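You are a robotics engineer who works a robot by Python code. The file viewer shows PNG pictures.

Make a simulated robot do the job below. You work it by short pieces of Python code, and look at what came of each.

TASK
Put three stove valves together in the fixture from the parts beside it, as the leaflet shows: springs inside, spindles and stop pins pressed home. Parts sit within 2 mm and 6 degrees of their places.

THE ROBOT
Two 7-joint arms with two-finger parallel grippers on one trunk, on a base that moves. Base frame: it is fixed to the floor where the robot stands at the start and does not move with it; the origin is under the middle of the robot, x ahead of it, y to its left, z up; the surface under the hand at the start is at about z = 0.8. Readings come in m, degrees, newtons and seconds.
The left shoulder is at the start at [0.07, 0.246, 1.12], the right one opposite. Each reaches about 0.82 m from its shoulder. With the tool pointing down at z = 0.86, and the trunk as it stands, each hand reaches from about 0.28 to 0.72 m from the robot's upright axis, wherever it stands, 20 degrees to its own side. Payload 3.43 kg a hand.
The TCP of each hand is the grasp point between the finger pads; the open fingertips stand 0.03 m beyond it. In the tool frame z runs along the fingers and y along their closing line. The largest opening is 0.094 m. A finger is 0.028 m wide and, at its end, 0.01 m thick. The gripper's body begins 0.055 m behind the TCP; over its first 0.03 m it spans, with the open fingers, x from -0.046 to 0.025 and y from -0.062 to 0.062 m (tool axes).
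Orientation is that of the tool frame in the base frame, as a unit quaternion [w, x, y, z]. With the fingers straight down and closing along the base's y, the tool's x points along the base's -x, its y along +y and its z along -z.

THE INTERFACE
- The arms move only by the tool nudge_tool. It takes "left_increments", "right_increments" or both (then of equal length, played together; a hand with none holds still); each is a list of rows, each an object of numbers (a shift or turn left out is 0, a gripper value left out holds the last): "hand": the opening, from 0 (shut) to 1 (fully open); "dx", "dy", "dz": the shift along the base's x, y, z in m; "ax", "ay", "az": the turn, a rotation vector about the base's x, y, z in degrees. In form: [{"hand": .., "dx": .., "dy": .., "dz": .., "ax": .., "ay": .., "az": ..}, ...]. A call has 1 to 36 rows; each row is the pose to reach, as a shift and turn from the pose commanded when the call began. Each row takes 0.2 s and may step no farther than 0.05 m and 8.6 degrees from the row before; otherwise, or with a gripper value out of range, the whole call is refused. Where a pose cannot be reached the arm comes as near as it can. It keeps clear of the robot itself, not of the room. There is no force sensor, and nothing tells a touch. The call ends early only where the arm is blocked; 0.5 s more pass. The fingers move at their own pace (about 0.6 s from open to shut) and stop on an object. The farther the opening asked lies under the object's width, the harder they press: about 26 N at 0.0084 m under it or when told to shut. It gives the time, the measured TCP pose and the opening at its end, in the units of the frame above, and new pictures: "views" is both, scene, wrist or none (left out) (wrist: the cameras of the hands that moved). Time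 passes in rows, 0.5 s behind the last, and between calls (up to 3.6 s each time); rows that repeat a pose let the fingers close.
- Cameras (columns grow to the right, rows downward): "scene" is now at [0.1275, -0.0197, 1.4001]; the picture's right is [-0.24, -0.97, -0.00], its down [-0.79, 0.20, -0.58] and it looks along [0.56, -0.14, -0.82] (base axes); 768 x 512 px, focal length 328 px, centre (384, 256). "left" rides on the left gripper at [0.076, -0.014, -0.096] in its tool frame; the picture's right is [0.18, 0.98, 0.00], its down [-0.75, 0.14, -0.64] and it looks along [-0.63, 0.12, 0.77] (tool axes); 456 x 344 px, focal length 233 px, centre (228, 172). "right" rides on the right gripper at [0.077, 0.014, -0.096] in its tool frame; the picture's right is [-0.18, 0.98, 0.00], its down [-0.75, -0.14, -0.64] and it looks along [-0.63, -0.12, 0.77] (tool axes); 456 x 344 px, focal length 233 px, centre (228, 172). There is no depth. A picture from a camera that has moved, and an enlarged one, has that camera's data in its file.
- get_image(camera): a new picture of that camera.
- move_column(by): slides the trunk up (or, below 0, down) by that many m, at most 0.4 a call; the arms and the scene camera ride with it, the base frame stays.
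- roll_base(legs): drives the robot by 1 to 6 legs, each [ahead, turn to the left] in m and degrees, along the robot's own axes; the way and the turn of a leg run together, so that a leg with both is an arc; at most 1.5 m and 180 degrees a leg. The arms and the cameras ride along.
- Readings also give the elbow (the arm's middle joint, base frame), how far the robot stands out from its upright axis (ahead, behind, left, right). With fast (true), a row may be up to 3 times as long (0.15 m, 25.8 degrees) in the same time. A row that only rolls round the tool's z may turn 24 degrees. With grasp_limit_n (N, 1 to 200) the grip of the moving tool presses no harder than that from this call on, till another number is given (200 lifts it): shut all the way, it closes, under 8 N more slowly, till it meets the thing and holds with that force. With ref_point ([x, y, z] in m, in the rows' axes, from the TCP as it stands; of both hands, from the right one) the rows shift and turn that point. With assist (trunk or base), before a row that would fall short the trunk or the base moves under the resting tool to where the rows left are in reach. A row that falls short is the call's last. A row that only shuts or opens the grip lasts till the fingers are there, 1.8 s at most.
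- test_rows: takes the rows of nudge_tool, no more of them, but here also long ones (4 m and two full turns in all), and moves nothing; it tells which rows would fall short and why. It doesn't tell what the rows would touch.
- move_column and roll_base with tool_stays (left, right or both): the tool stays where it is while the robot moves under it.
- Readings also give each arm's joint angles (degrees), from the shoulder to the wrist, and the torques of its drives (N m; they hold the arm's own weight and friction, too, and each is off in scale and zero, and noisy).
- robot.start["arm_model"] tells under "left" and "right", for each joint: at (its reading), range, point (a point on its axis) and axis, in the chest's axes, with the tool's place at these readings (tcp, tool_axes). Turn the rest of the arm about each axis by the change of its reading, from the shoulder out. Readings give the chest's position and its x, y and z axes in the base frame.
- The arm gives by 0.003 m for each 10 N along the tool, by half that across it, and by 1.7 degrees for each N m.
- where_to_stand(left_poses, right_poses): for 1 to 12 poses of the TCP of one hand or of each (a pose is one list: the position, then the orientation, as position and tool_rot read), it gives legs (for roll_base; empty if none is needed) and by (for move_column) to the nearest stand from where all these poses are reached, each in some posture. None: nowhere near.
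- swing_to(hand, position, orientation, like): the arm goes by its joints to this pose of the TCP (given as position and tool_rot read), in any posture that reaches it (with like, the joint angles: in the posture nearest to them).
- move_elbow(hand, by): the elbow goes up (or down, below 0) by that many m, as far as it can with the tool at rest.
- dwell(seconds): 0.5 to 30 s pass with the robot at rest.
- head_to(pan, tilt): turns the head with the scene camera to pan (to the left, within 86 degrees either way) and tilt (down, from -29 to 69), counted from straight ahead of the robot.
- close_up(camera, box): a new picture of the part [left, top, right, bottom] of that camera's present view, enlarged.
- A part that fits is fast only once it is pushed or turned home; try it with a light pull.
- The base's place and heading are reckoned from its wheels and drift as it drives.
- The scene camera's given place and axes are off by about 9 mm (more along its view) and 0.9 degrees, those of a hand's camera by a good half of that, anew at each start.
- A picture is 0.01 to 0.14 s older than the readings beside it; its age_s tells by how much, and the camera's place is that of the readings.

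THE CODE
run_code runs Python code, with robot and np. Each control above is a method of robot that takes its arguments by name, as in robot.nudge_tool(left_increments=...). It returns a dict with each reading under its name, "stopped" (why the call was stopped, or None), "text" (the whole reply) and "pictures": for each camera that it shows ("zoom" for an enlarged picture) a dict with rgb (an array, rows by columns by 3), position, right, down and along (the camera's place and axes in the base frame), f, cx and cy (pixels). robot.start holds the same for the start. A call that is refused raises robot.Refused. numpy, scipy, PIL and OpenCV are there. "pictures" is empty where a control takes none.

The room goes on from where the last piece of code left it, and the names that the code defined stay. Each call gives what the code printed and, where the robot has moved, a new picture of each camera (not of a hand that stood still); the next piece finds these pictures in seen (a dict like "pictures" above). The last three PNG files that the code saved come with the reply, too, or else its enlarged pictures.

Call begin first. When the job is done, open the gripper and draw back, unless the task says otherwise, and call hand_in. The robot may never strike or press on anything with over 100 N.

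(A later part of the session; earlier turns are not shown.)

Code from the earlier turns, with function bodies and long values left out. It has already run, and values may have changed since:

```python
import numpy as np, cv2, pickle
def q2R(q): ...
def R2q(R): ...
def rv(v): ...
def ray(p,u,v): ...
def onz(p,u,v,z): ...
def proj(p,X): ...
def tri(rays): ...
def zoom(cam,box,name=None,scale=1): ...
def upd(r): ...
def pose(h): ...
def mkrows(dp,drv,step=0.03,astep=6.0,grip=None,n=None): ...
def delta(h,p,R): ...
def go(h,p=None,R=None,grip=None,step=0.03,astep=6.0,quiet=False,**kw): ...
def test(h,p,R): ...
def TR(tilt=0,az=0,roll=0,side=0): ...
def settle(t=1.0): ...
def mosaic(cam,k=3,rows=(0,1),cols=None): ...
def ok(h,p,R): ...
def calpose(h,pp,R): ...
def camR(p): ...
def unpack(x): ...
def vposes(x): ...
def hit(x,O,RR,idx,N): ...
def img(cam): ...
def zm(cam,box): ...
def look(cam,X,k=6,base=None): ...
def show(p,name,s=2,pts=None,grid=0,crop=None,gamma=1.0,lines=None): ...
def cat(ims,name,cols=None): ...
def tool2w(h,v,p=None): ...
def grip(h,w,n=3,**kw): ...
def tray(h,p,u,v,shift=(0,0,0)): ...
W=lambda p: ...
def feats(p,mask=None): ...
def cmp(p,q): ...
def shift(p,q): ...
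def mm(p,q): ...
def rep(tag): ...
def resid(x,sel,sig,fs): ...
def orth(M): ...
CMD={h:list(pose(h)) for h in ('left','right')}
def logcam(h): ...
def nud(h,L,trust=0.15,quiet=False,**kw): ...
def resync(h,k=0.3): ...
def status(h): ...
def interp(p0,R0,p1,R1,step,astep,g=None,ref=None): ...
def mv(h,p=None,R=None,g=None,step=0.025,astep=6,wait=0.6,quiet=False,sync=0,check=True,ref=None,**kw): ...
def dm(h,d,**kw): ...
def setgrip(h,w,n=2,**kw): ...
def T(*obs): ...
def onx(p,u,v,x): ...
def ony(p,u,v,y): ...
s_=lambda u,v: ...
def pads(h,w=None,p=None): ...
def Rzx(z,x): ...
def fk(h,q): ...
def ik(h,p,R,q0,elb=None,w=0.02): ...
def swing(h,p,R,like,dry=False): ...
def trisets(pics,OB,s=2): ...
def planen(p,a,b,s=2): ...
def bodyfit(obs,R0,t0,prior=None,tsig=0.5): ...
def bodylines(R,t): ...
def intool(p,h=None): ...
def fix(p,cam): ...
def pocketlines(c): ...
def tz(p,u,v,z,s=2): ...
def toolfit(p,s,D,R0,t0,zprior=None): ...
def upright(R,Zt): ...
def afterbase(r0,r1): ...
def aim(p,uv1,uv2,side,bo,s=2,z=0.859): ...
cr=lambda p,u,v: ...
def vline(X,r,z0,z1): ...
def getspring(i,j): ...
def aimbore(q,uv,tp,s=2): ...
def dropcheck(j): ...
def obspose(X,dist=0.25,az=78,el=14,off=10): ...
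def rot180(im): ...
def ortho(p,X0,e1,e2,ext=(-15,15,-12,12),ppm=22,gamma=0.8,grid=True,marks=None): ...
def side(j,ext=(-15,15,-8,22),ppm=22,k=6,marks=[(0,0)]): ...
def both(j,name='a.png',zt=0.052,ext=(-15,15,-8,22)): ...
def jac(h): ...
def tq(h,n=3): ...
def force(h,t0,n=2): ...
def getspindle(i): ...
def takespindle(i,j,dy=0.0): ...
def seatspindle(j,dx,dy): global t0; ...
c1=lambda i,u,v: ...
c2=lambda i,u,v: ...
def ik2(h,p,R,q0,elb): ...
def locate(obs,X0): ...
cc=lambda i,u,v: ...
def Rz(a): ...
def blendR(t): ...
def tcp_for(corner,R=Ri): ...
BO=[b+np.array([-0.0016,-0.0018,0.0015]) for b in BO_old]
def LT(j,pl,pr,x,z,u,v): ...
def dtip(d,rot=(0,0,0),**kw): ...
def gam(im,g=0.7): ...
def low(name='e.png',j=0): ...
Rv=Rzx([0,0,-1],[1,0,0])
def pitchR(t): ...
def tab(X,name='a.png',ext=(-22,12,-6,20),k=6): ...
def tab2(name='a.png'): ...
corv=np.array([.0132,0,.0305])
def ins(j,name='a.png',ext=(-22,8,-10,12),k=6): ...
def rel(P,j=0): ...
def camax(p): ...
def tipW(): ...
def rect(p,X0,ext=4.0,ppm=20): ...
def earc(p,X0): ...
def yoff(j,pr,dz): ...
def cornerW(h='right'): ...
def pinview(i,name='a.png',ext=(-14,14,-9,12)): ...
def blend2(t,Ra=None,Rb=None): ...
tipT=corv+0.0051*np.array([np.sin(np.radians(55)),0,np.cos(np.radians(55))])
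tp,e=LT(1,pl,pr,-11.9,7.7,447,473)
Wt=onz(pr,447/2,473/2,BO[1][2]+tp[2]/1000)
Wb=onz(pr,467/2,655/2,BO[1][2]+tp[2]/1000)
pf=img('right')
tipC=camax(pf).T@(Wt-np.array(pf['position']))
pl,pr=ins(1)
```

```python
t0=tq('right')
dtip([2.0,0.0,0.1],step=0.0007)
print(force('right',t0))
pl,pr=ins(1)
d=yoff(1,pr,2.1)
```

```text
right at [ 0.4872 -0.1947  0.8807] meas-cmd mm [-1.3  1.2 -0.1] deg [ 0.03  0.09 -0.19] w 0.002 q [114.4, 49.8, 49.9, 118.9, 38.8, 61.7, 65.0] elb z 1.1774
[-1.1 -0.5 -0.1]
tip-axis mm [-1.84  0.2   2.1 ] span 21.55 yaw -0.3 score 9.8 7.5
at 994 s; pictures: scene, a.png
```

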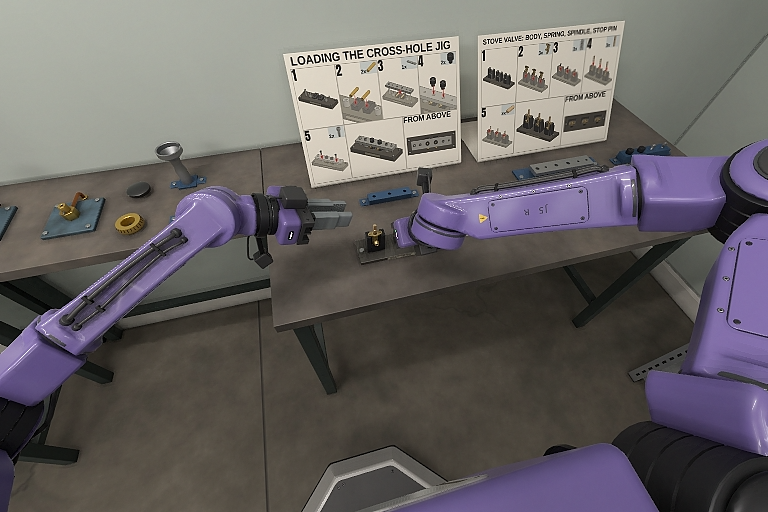

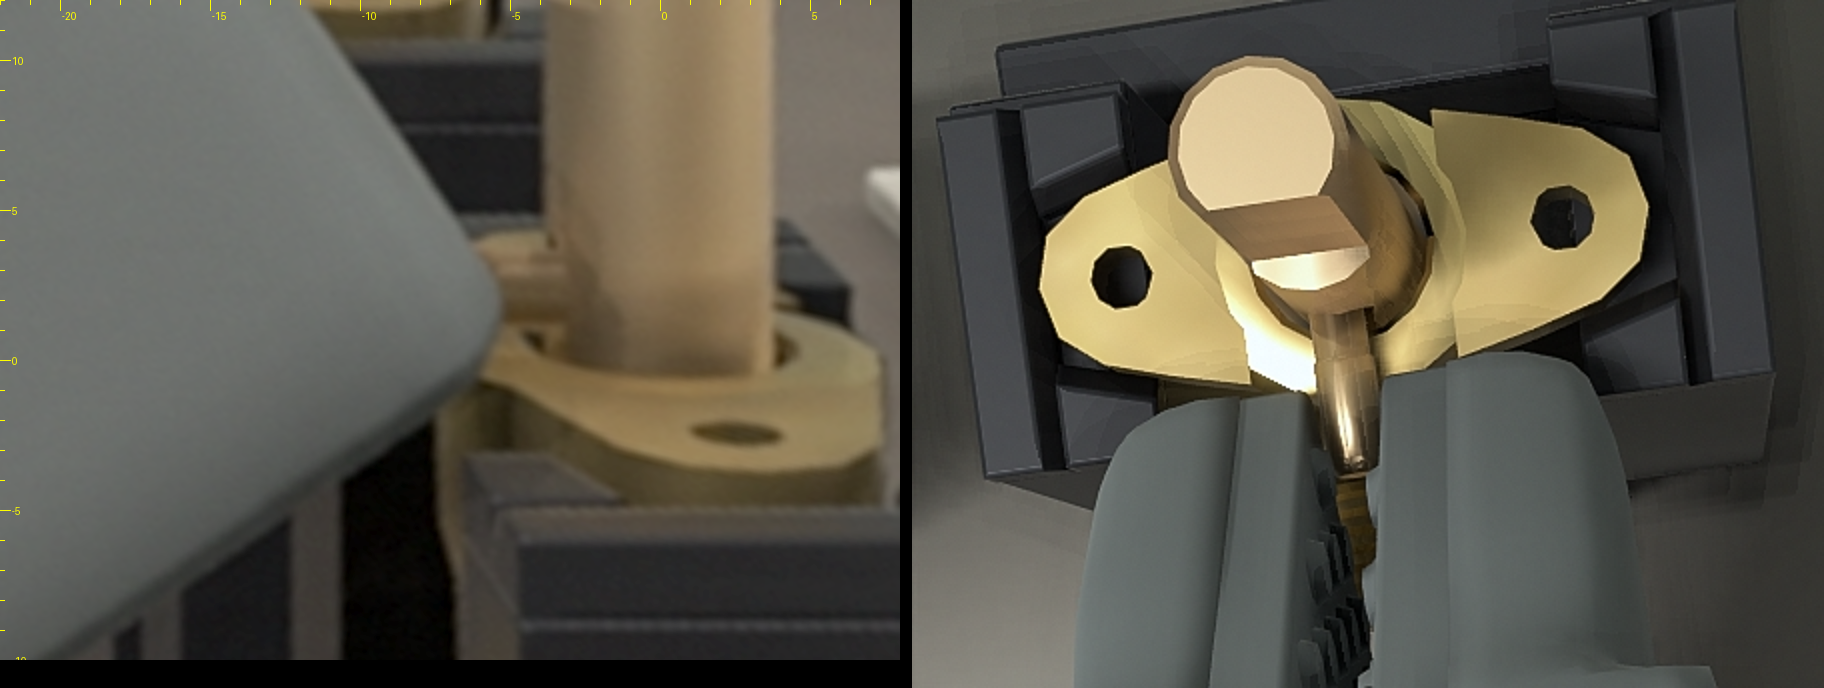

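```python
dtip([2.0,-0.1,0.2],step=0.0007)
print(force('right',t0))
pl,pr=ins(1)
d=yoff(1,pr,2.2)
```

```text
right at [ 0.4894 -0.1962  0.882 ] meas-cmd mm [-1.1 -0.2  1. ] deg [-0.08  0.19 -0.22] w 0.002 q [114.4, 49.8, 50.0, 118.5, 39.2, 61.6, 64.7] elb z 1.1786
[-0.9 -0.1  0.7]
tip-axis mm [-0.64 -0.16  2.2 ] span 21.5 yaw 0.3 score 10.0 7.5
at 996 s; pictures: scene, a.png
```

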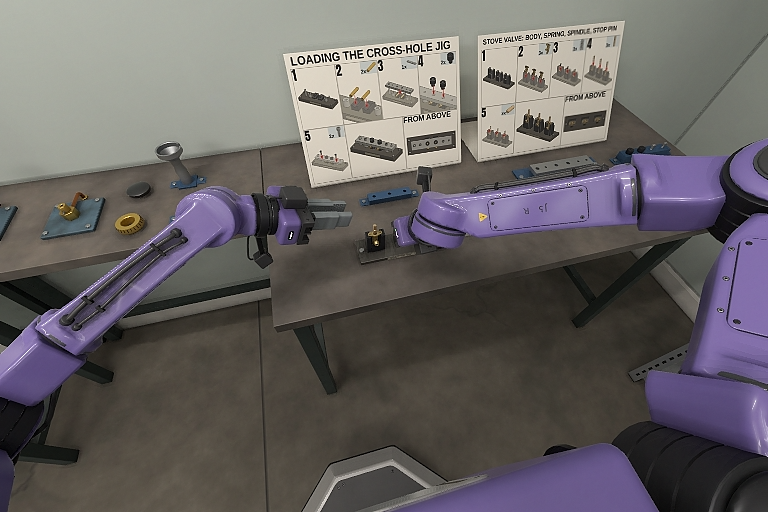

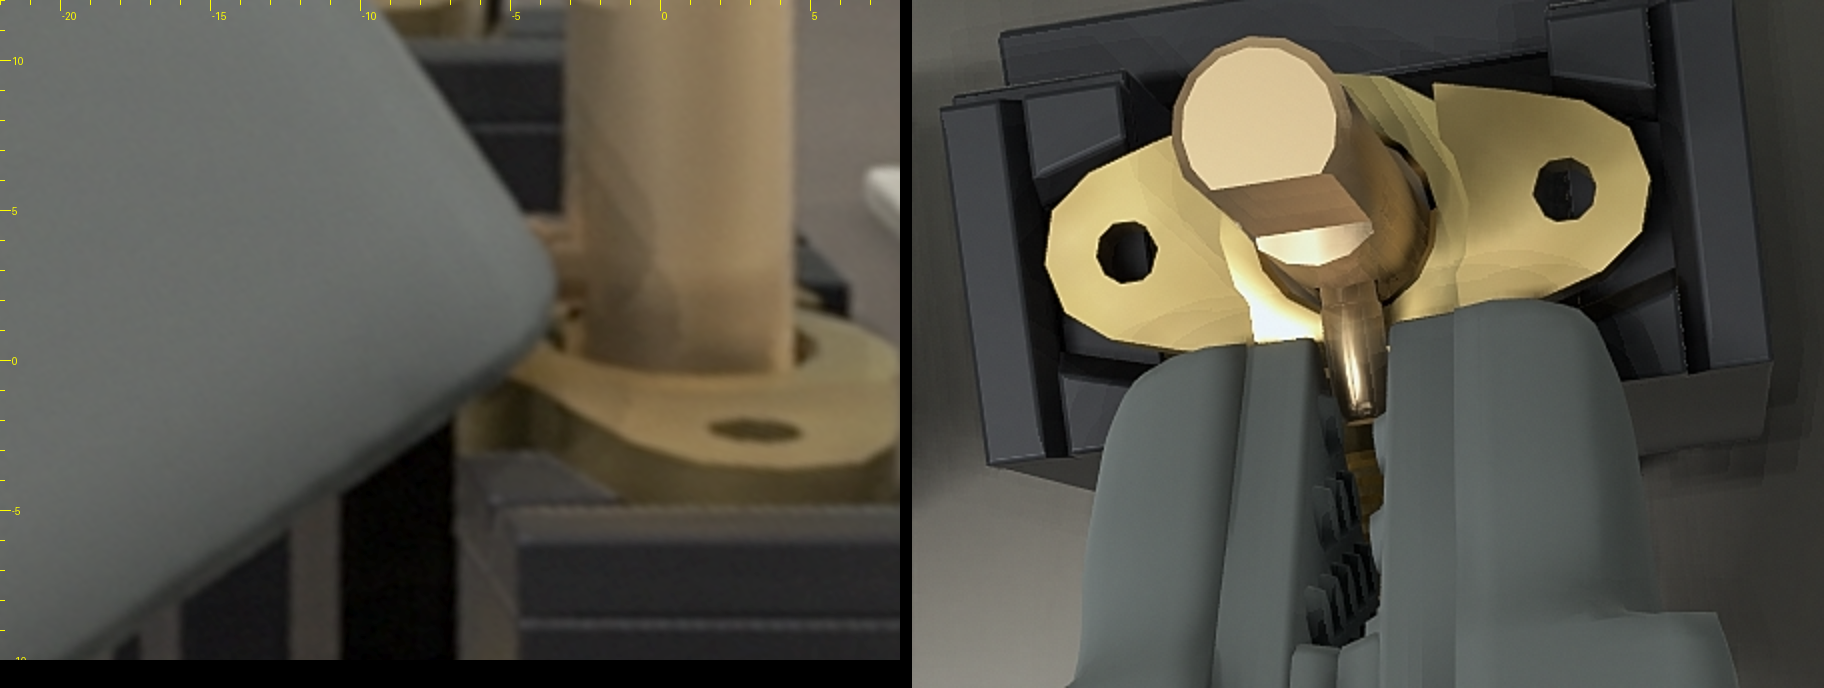

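```python
dtip([0.9,0.1,-0.7],rot=(0,4,0),astep=1.0)
print(force('right',t0))
pl,pr=ins(1)
d=yoff(1,pr,2.0)
```

```text
right at [ 0.4914 -0.1968  0.8838] meas-cmd mm [-1.3 -0.9  1.2] deg [-0.02 -0.21  0.18] w 0.002 q [114.9, 48.9, 50.6, 116.2, 46.4, 61.6, 59.3] elb z 1.1839
[-1.  -0.4  1.7]
tip-axis mm [-0.03 -0.01  2.  ] span 21.55 yaw 0.3 score 9.9 8.3
at 999 s; pictures: scene, right, a.png
```

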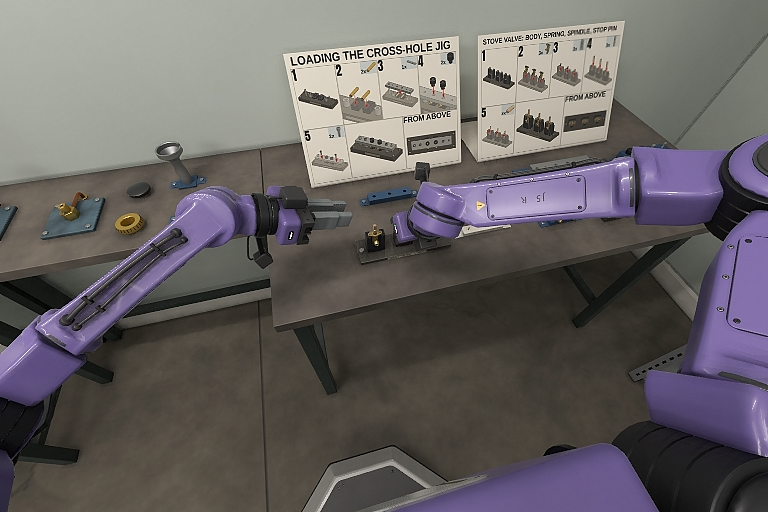

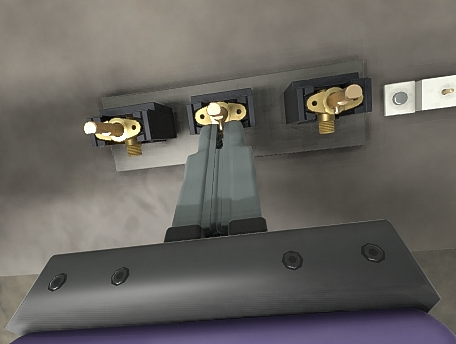

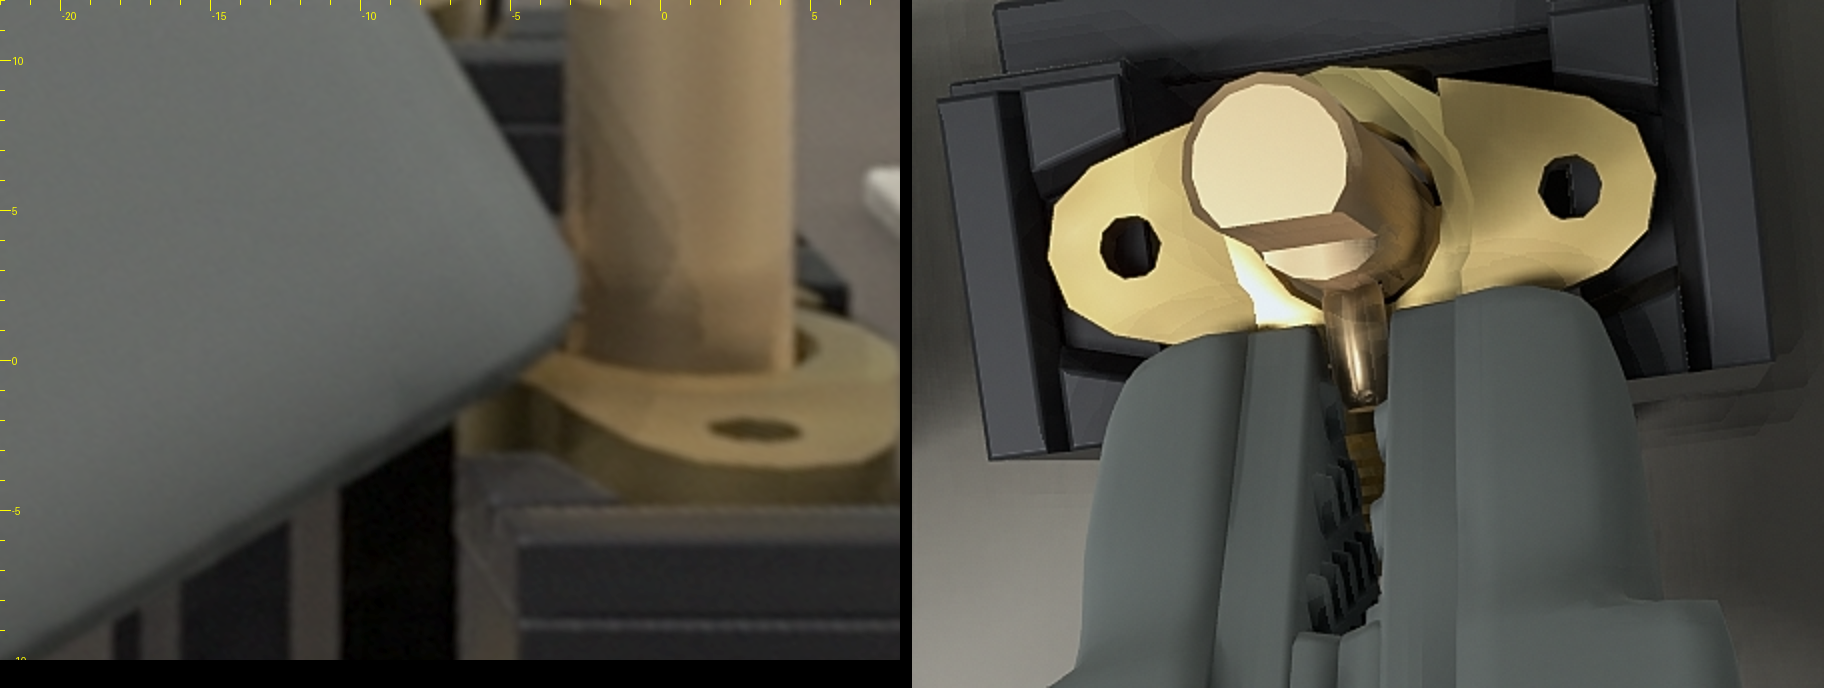

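```python
dtip([0.7,0.0,-0.5],step=0.0005)
print(force('right',t0))
pl,pr=ins(1,'b.png')
d=yoff(1,pr,2.0)
```

```text
right at [ 0.493  -0.1953  0.8827] meas-cmd mm [-0.4  0.6  0.6] deg [-0.13 -0.22  0.15] w 0.002 q [114.9, 48.7, 50.7, 116.1, 46.4, 61.6, 59.4] elb z 1.1841
[-0.9 -0.1  1.1]
tip-axis mm [0.31 0.24 2.  ] span 21.55 yaw 0.5 score 9.4 8.3
at 1001 s; pictures: scene, b.png
```

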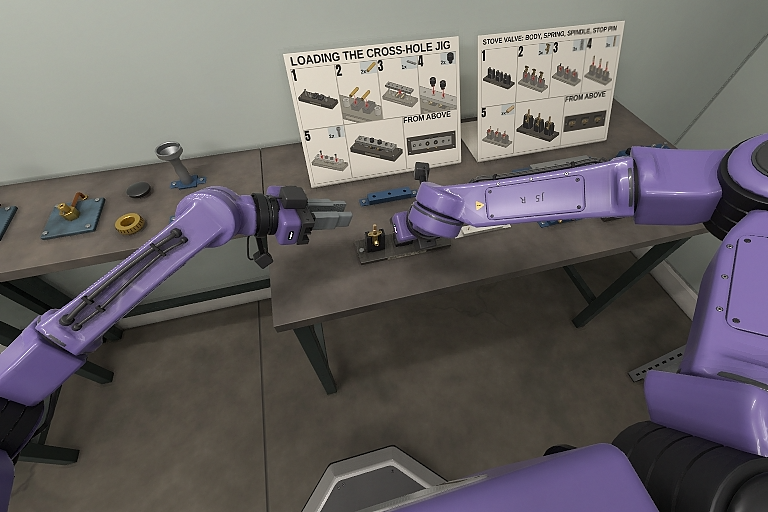

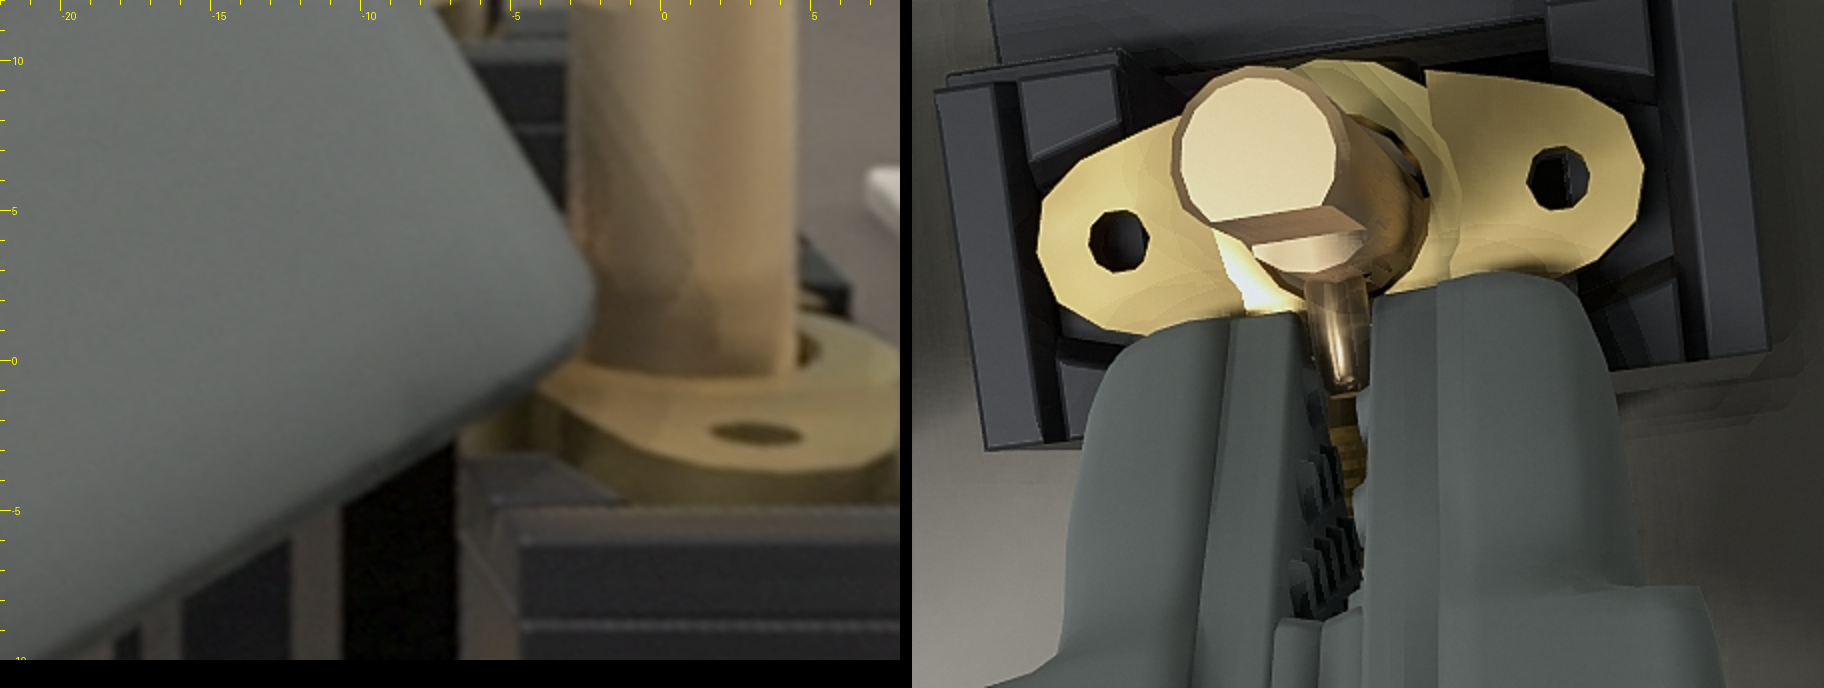

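```python
setgrip('right',0.008,3)
dtip([-2.0,0,0.6],step=0.0008)
dtip([-10,0,2],step=0.002)
pl,pr=ins(1)
```

```text
right at [ 0.4911 -0.1948  0.8832] meas-cmd mm [-0.3  1.1  0.5] deg [-0.14 -0.11  0.15] w 0.0086 q [114.9, 48.7, 50.6, 116.3, 46.3, 61.7, 59.5] elb z 1.1841
right at [ 0.4807 -0.1942  0.8844] meas-cmd mm [-0.7  1.7 -0.3] deg [-0.13 -0.22  0.15] w 0.0086 q [115.9, 49.9, 50.1, 118.7, 45.2, 62.7, 60.3] elb z 1.1833
at 1006 s; pictures: scene, right, a.png
```

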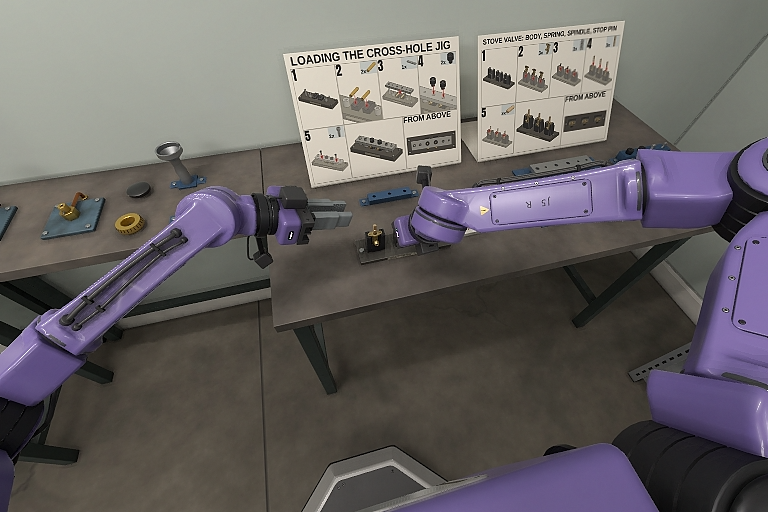

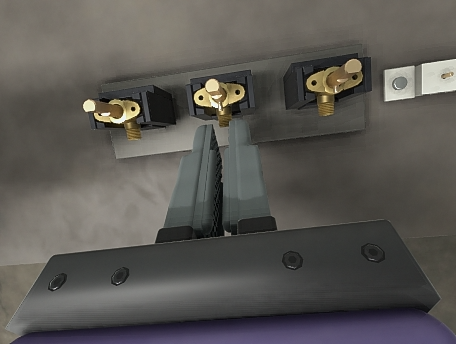

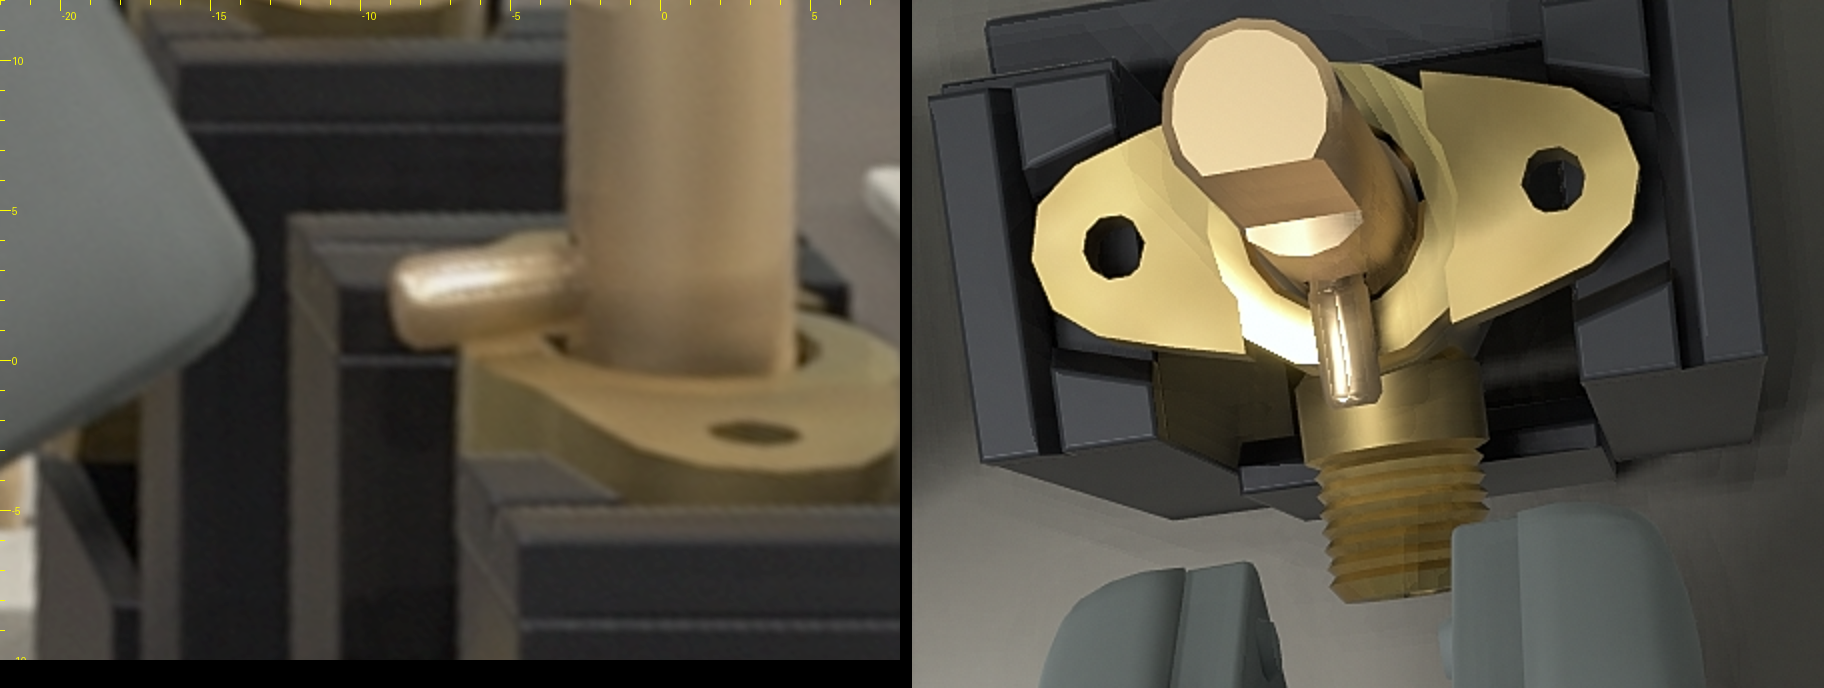

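```python
def topush(j):
    global tipT
    R=CMD['right'][1]
    mv('right',BO[j]+[-0.026,0,0.012]-R@corv,R,g=0.0,step=0.01)
    mv('right',BO[j]+[-0.026,0,0.012]-Rv@corv,Rv,step=0.01)
    mv('right',BO[j]+[-0.0135,0.002,0.000]-Rv@corv,Rv,step=0.004)
    tipT=corv.copy()
topush(1)
# mid-plane marker for the upright hand: the pad corner, in the camera's axes
def setmark(vt):
    global tipC
    pf=img('right'); p,R=pose('right')
    tipC=camax(pf).T@(tool2w('right',np.array(vt))-np.array(pf['position']))
setmark([.0132,0,.0305])
pl,pr=ins(1,k=5)
d=yoff(1,pr,0.5)
```

```text
right at [ 0.4695 -0.1973  0.893 ] meas-cmd mm [-1.2 -0.6 -0.3] deg [-0.03 -0.1   0.18] w 0.0003 q [116.3, 52.2, 51.2, 121.4, 44.2, 65.1, 59.3] elb z 1.1834
right at [ 0.4847 -0.1957  0.9053] meas-cmd mm [ 0.2 -0.   0.8] deg [-0.23  0.11  0.  ] w 0.0003 q [114.0, 38.8, 55.8, 94.6, 83.6, 84.3, 22.7] elb z 1.1969
right at [ 0.4976 -0.1927  0.8933] meas-cmd mm [0.6 1.  0.8] deg [-0.23  0.11 -0.  ] w 0.0003 q [111.7, 36.7, 56.0, 90.9, 84.0, 83.3, 21.8] elb z 1.188
tip-axis mm [-13.41   2.03   0.5 ] span 21.6 yaw 0.8 score 10.4 5.8
at 1012 s; pictures: scene, right, a.png
```

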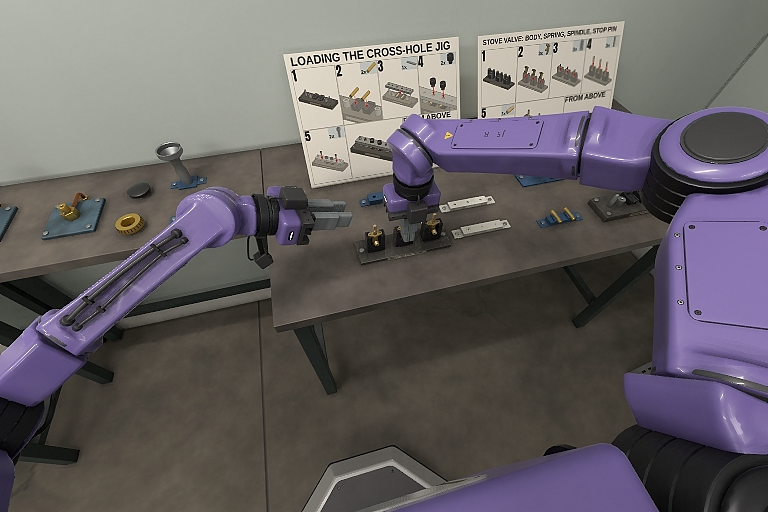

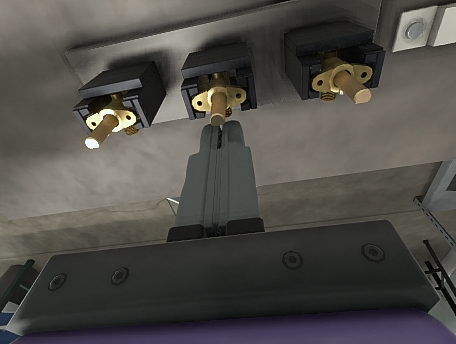

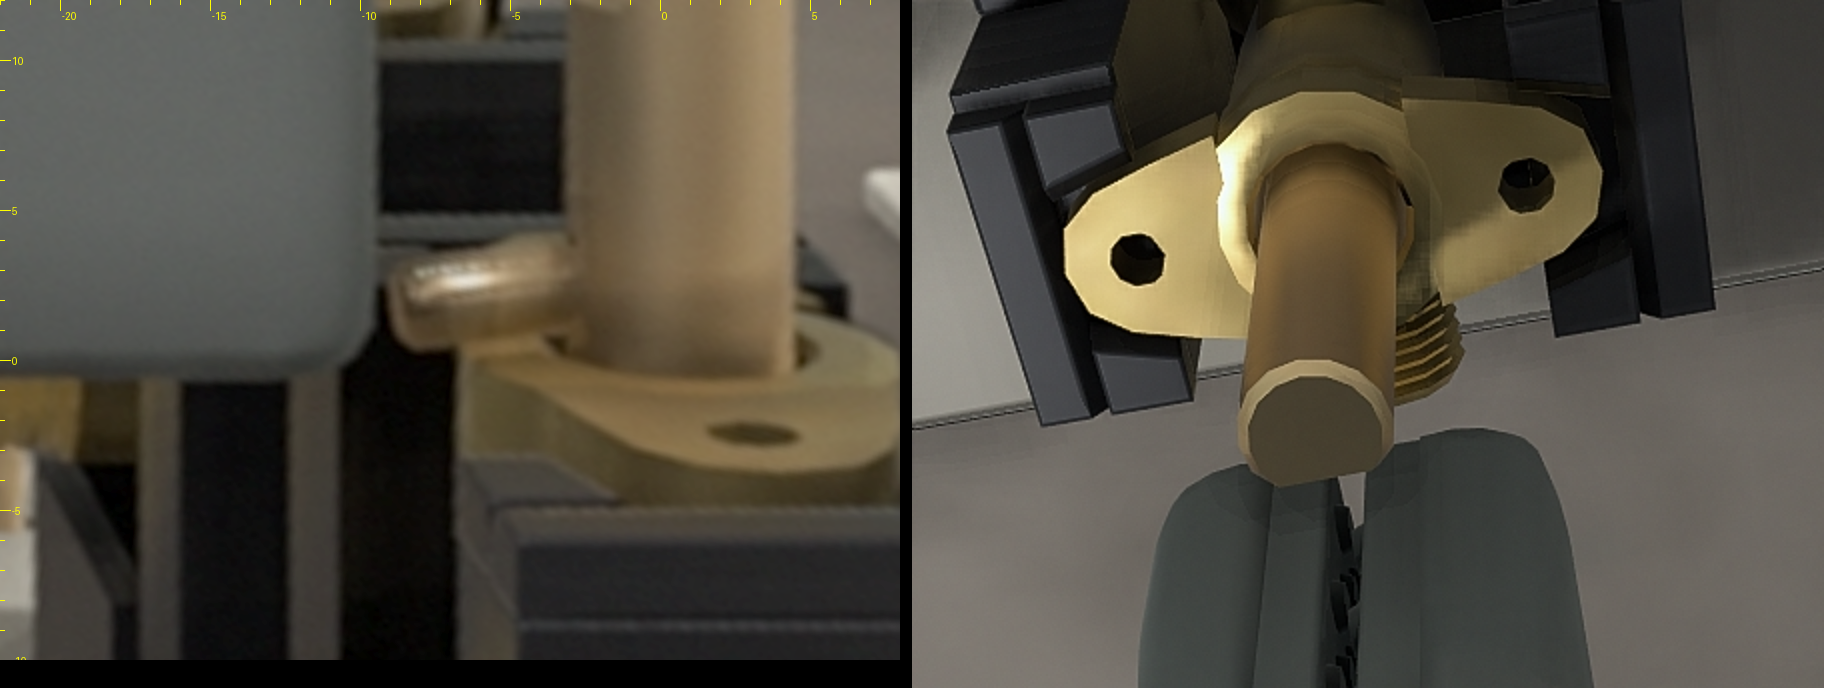

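```python
dtip([0.8,0.2,-0.9],step=0.0008)
t0=tq('right')
dtip([3.0,0,0],step=0.0007)
print(force('right',t0))
pl,pr=ins(1,'b.png',k=5); d=yoff(1,pr,0.5)
dtip([2.0,0,0.4],step=0.0005)
print(force('right',t0))
pl,pr=ins(1,k=5); d=yoff(1,pr,0.8)
```

```text
right at [ 0.499  -0.1922  0.8922] meas-cmd mm [1.2 1.3 0.6] deg [-0.11  0.11 -0.  ] w 0.0003 q [111.5, 36.5, 56.1, 90.7, 84.0, 83.1, 21.9] elb z 1.1892
right at [ 0.501  -0.1926  0.8922] meas-cmd mm [0.2 0.9 0.6] deg [-0.11  0.11 -0.  ] w 0.0003 q [111.3, 36.2, 56.1, 90.0, 84.1, 83.2, 21.4] elb z 1.1892
[ 0.1  0.  -0.1]
tip-axis mm [-9.82  1.98  0.5 ] span 21.8 yaw 0.7 score 10.1 5.1
right at [ 0.5035 -0.1939  0.8928] meas-cmd mm [ 0.7 -0.4  0.8] deg [-0.11  0.11 -0.  ] w 0.0003 q [111.2, 36.0, 56.1, 89.4, 84.3, 83.3, 21.0] elb z 1.1903
[-0.4 -0.3  0.3]
tip-axis mm [-7.8   1.44  0.8 ] span 21.8 yaw 0.8 score 10.4 4.7
at 1021 s; pictures: scene, right, b.png, a.png
```

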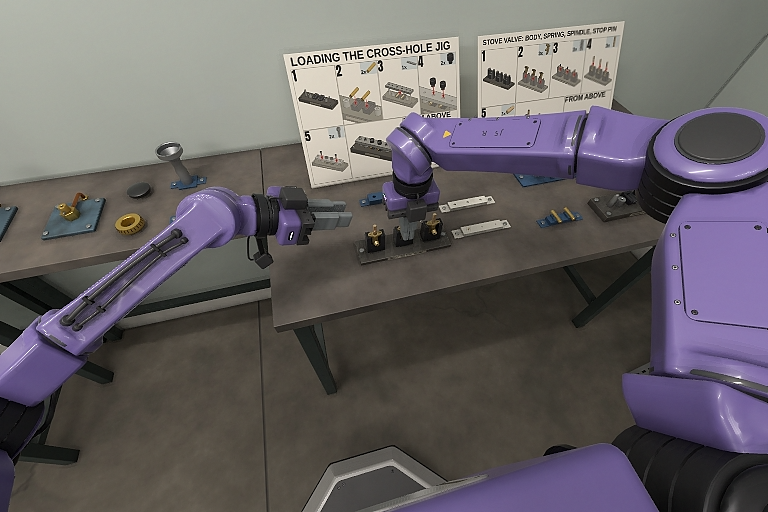

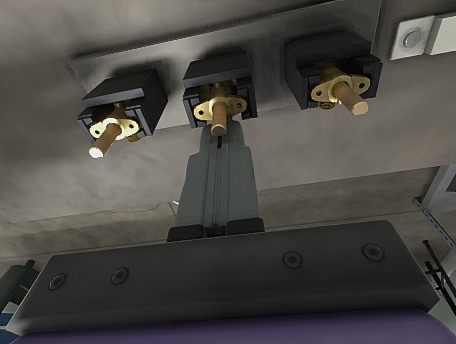

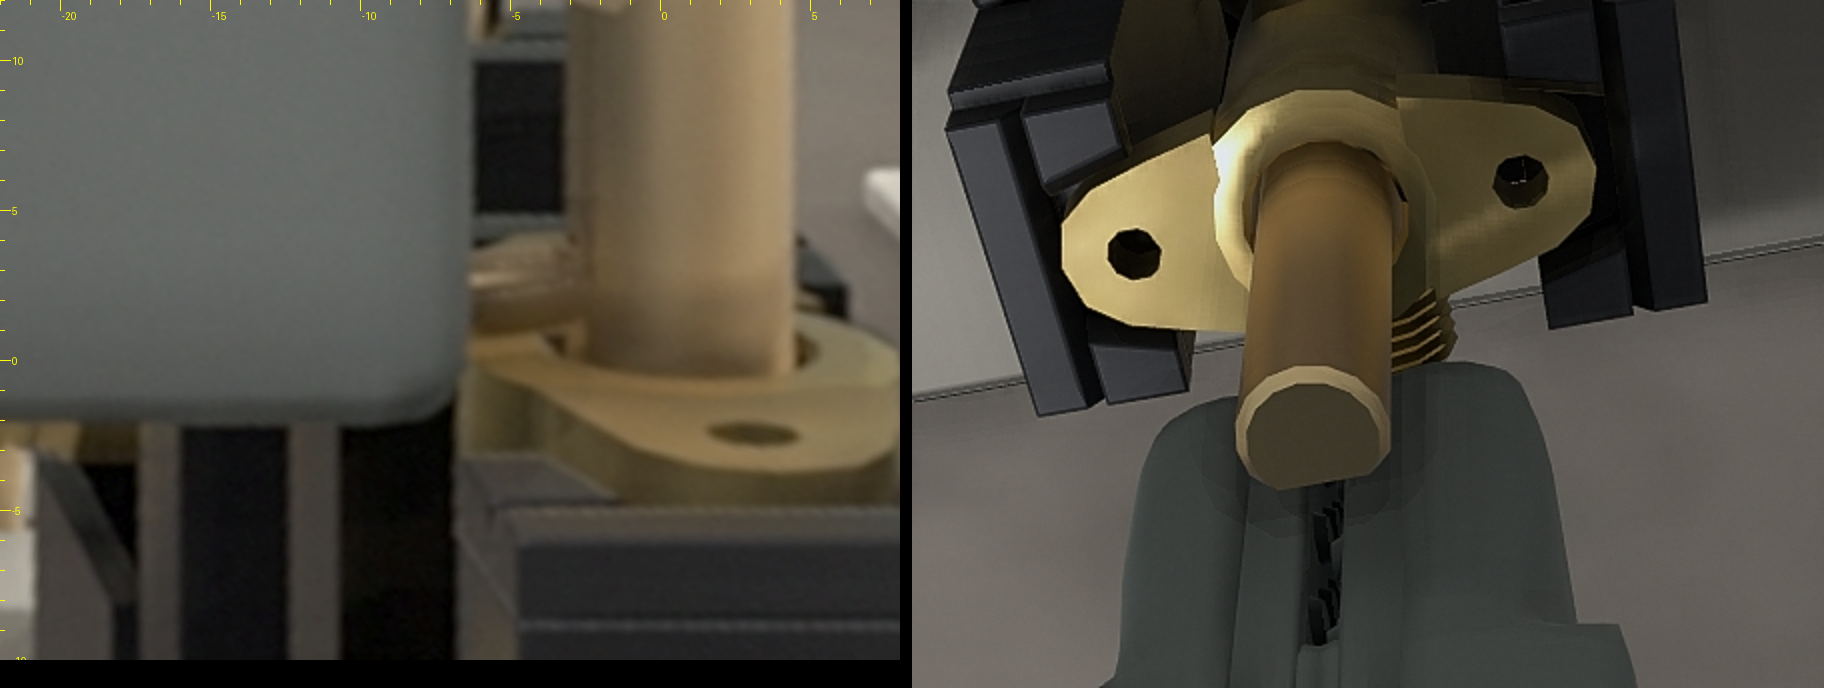

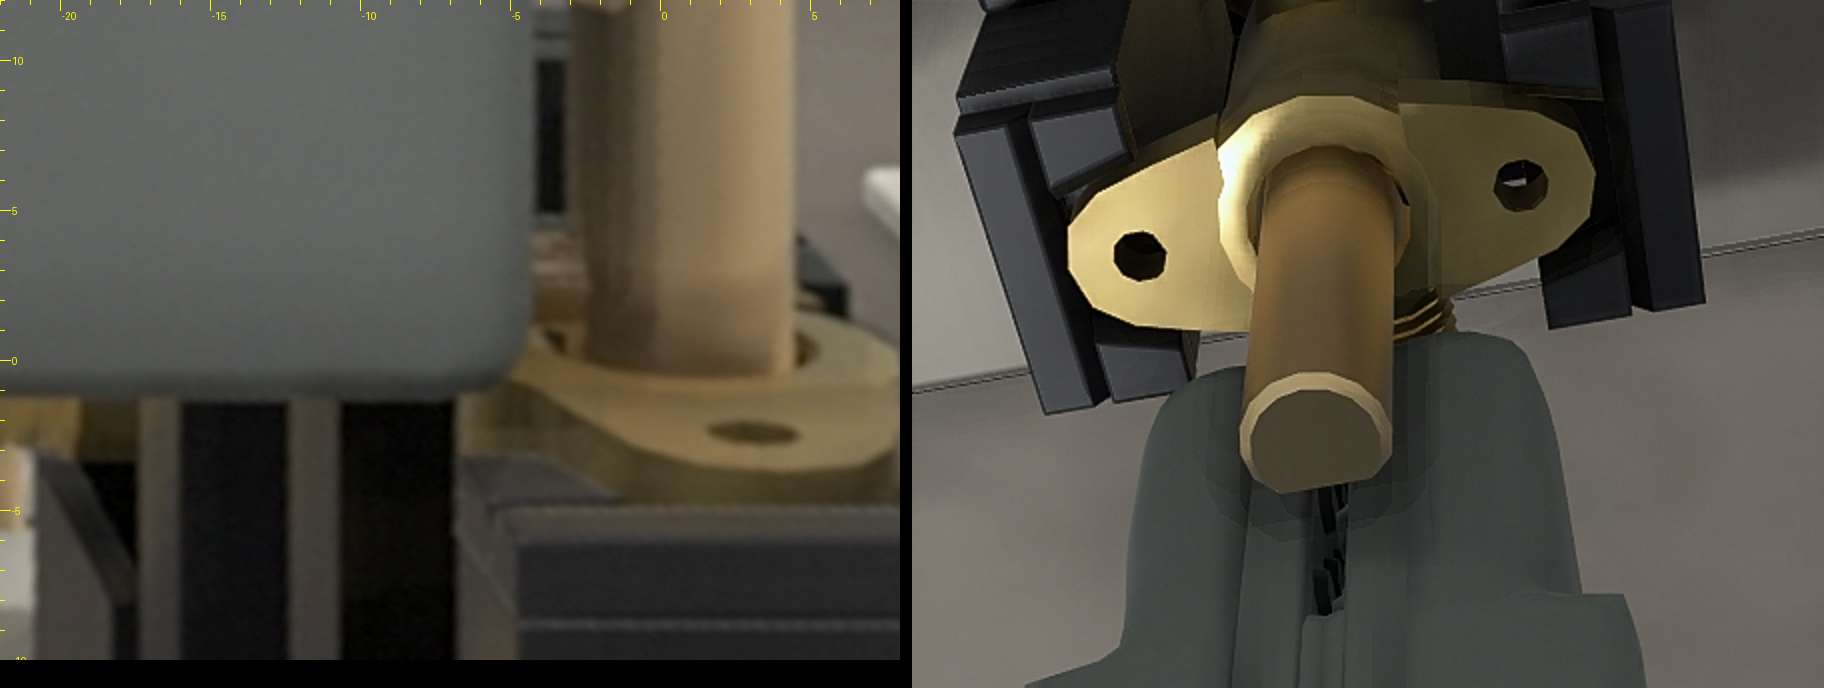

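```python
for k in range(4):
    dtip([0.9,0,0],step=0.0005,quiet=True)
    f=force('right',t0); print(k,f)
    if f[0]>4.5: break
pl,pr=ins(1,'b.png',k=5); d=yoff(1,pr,0.8)
```

```text
0 [ 3.2 -0.3 -0.4]
1 [ 4.4  0.7 -1.3]
2 [ 7.4  0.2 -2.3]
tip-axis mm [-7.62  2.08  0.8 ] span 21.7 yaw 1.1 score 10.2 4.6
at 1028 s; pictures: scene, b.png
```

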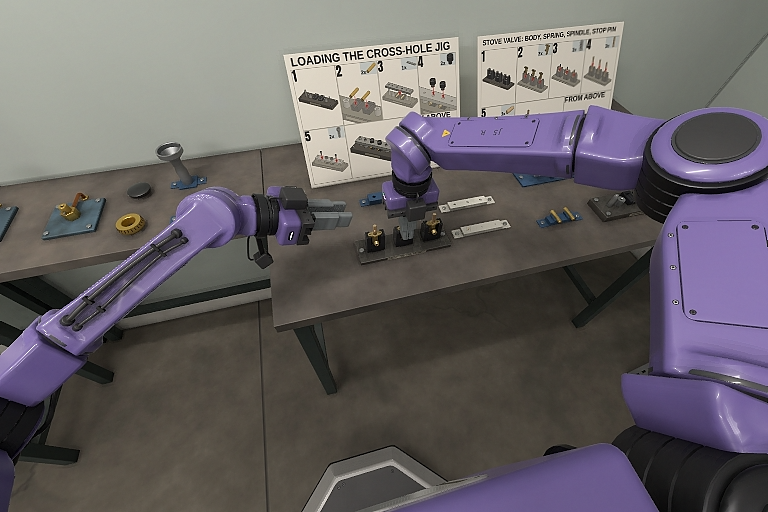

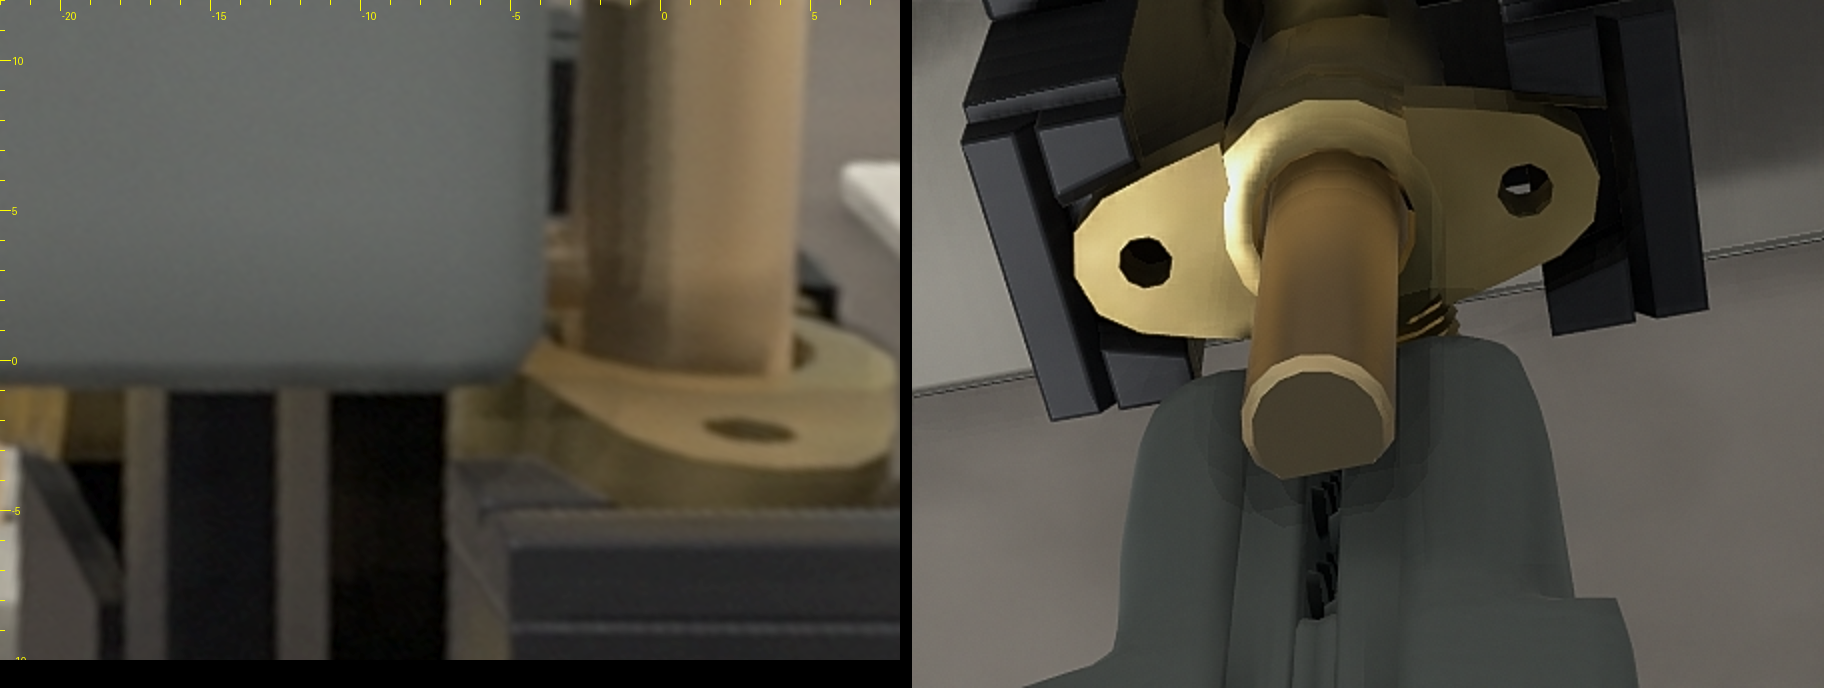

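```python
dtip([-3.2,0,-0.2],step=0.0007)
dtip([-4,0,0],step=0.0015)
pl,pr=ins(1,'b.png',k=5)
setgrip('right',0.007,2)
d=yoff(1,pr,0.8)
dtip([0,-d[1]*1000,-0.3],step=0.001)
dtip([5,0,0],step=0.001)
pl,pr=ins(1,k=5); d=yoff(1,pr,0.5)
```

```text
right at [ 0.5023 -0.1941  0.8935] meas-cmd mm [-0.  -0.6  1.7] deg [-0.11  0.11 -0.  ] w 0.0003 q [111.3, 36.2, 56.1, 89.7, 84.2, 83.3, 21.1] elb z 1.1911
right at [ 0.498  -0.1929  0.892 ] meas-cmd mm [-0.3  0.6  0.2] deg [-0.11  0.11 -0.  ] w 0.0003 q [111.4, 36.5, 56.0, 90.6, 84.0, 83.1, 21.8] elb z 1.1862
tip-axis mm [-11.8   1.8   0.8] span 21.95 yaw 0.9 score 10.5 5.7
right at [ 0.4996 -0.194   0.8933] meas-cmd mm [1.3 1.3 1.8] deg [-0.11  0.11 -0.  ] w 0.0071 q [111.5, 36.7, 56.0, 90.7, 84.0, 83.1, 21.6] elb z 1.1865
right at [ 0.5035 -0.1936  0.8933] meas-cmd mm [0.2 1.7 1.8] deg [-0.11  0.11 -0.  ] w 0.0071 q [111.1, 36.0, 56.1, 89.2, 84.3, 83.3, 20.8] elb z 1.1863
tip-axis mm [-7.32  0.91  0.5 ] span 21.8 yaw 0.9 score 10.2 4.1
at 1035 s; pictures: scene, right, b.png, a.png
```

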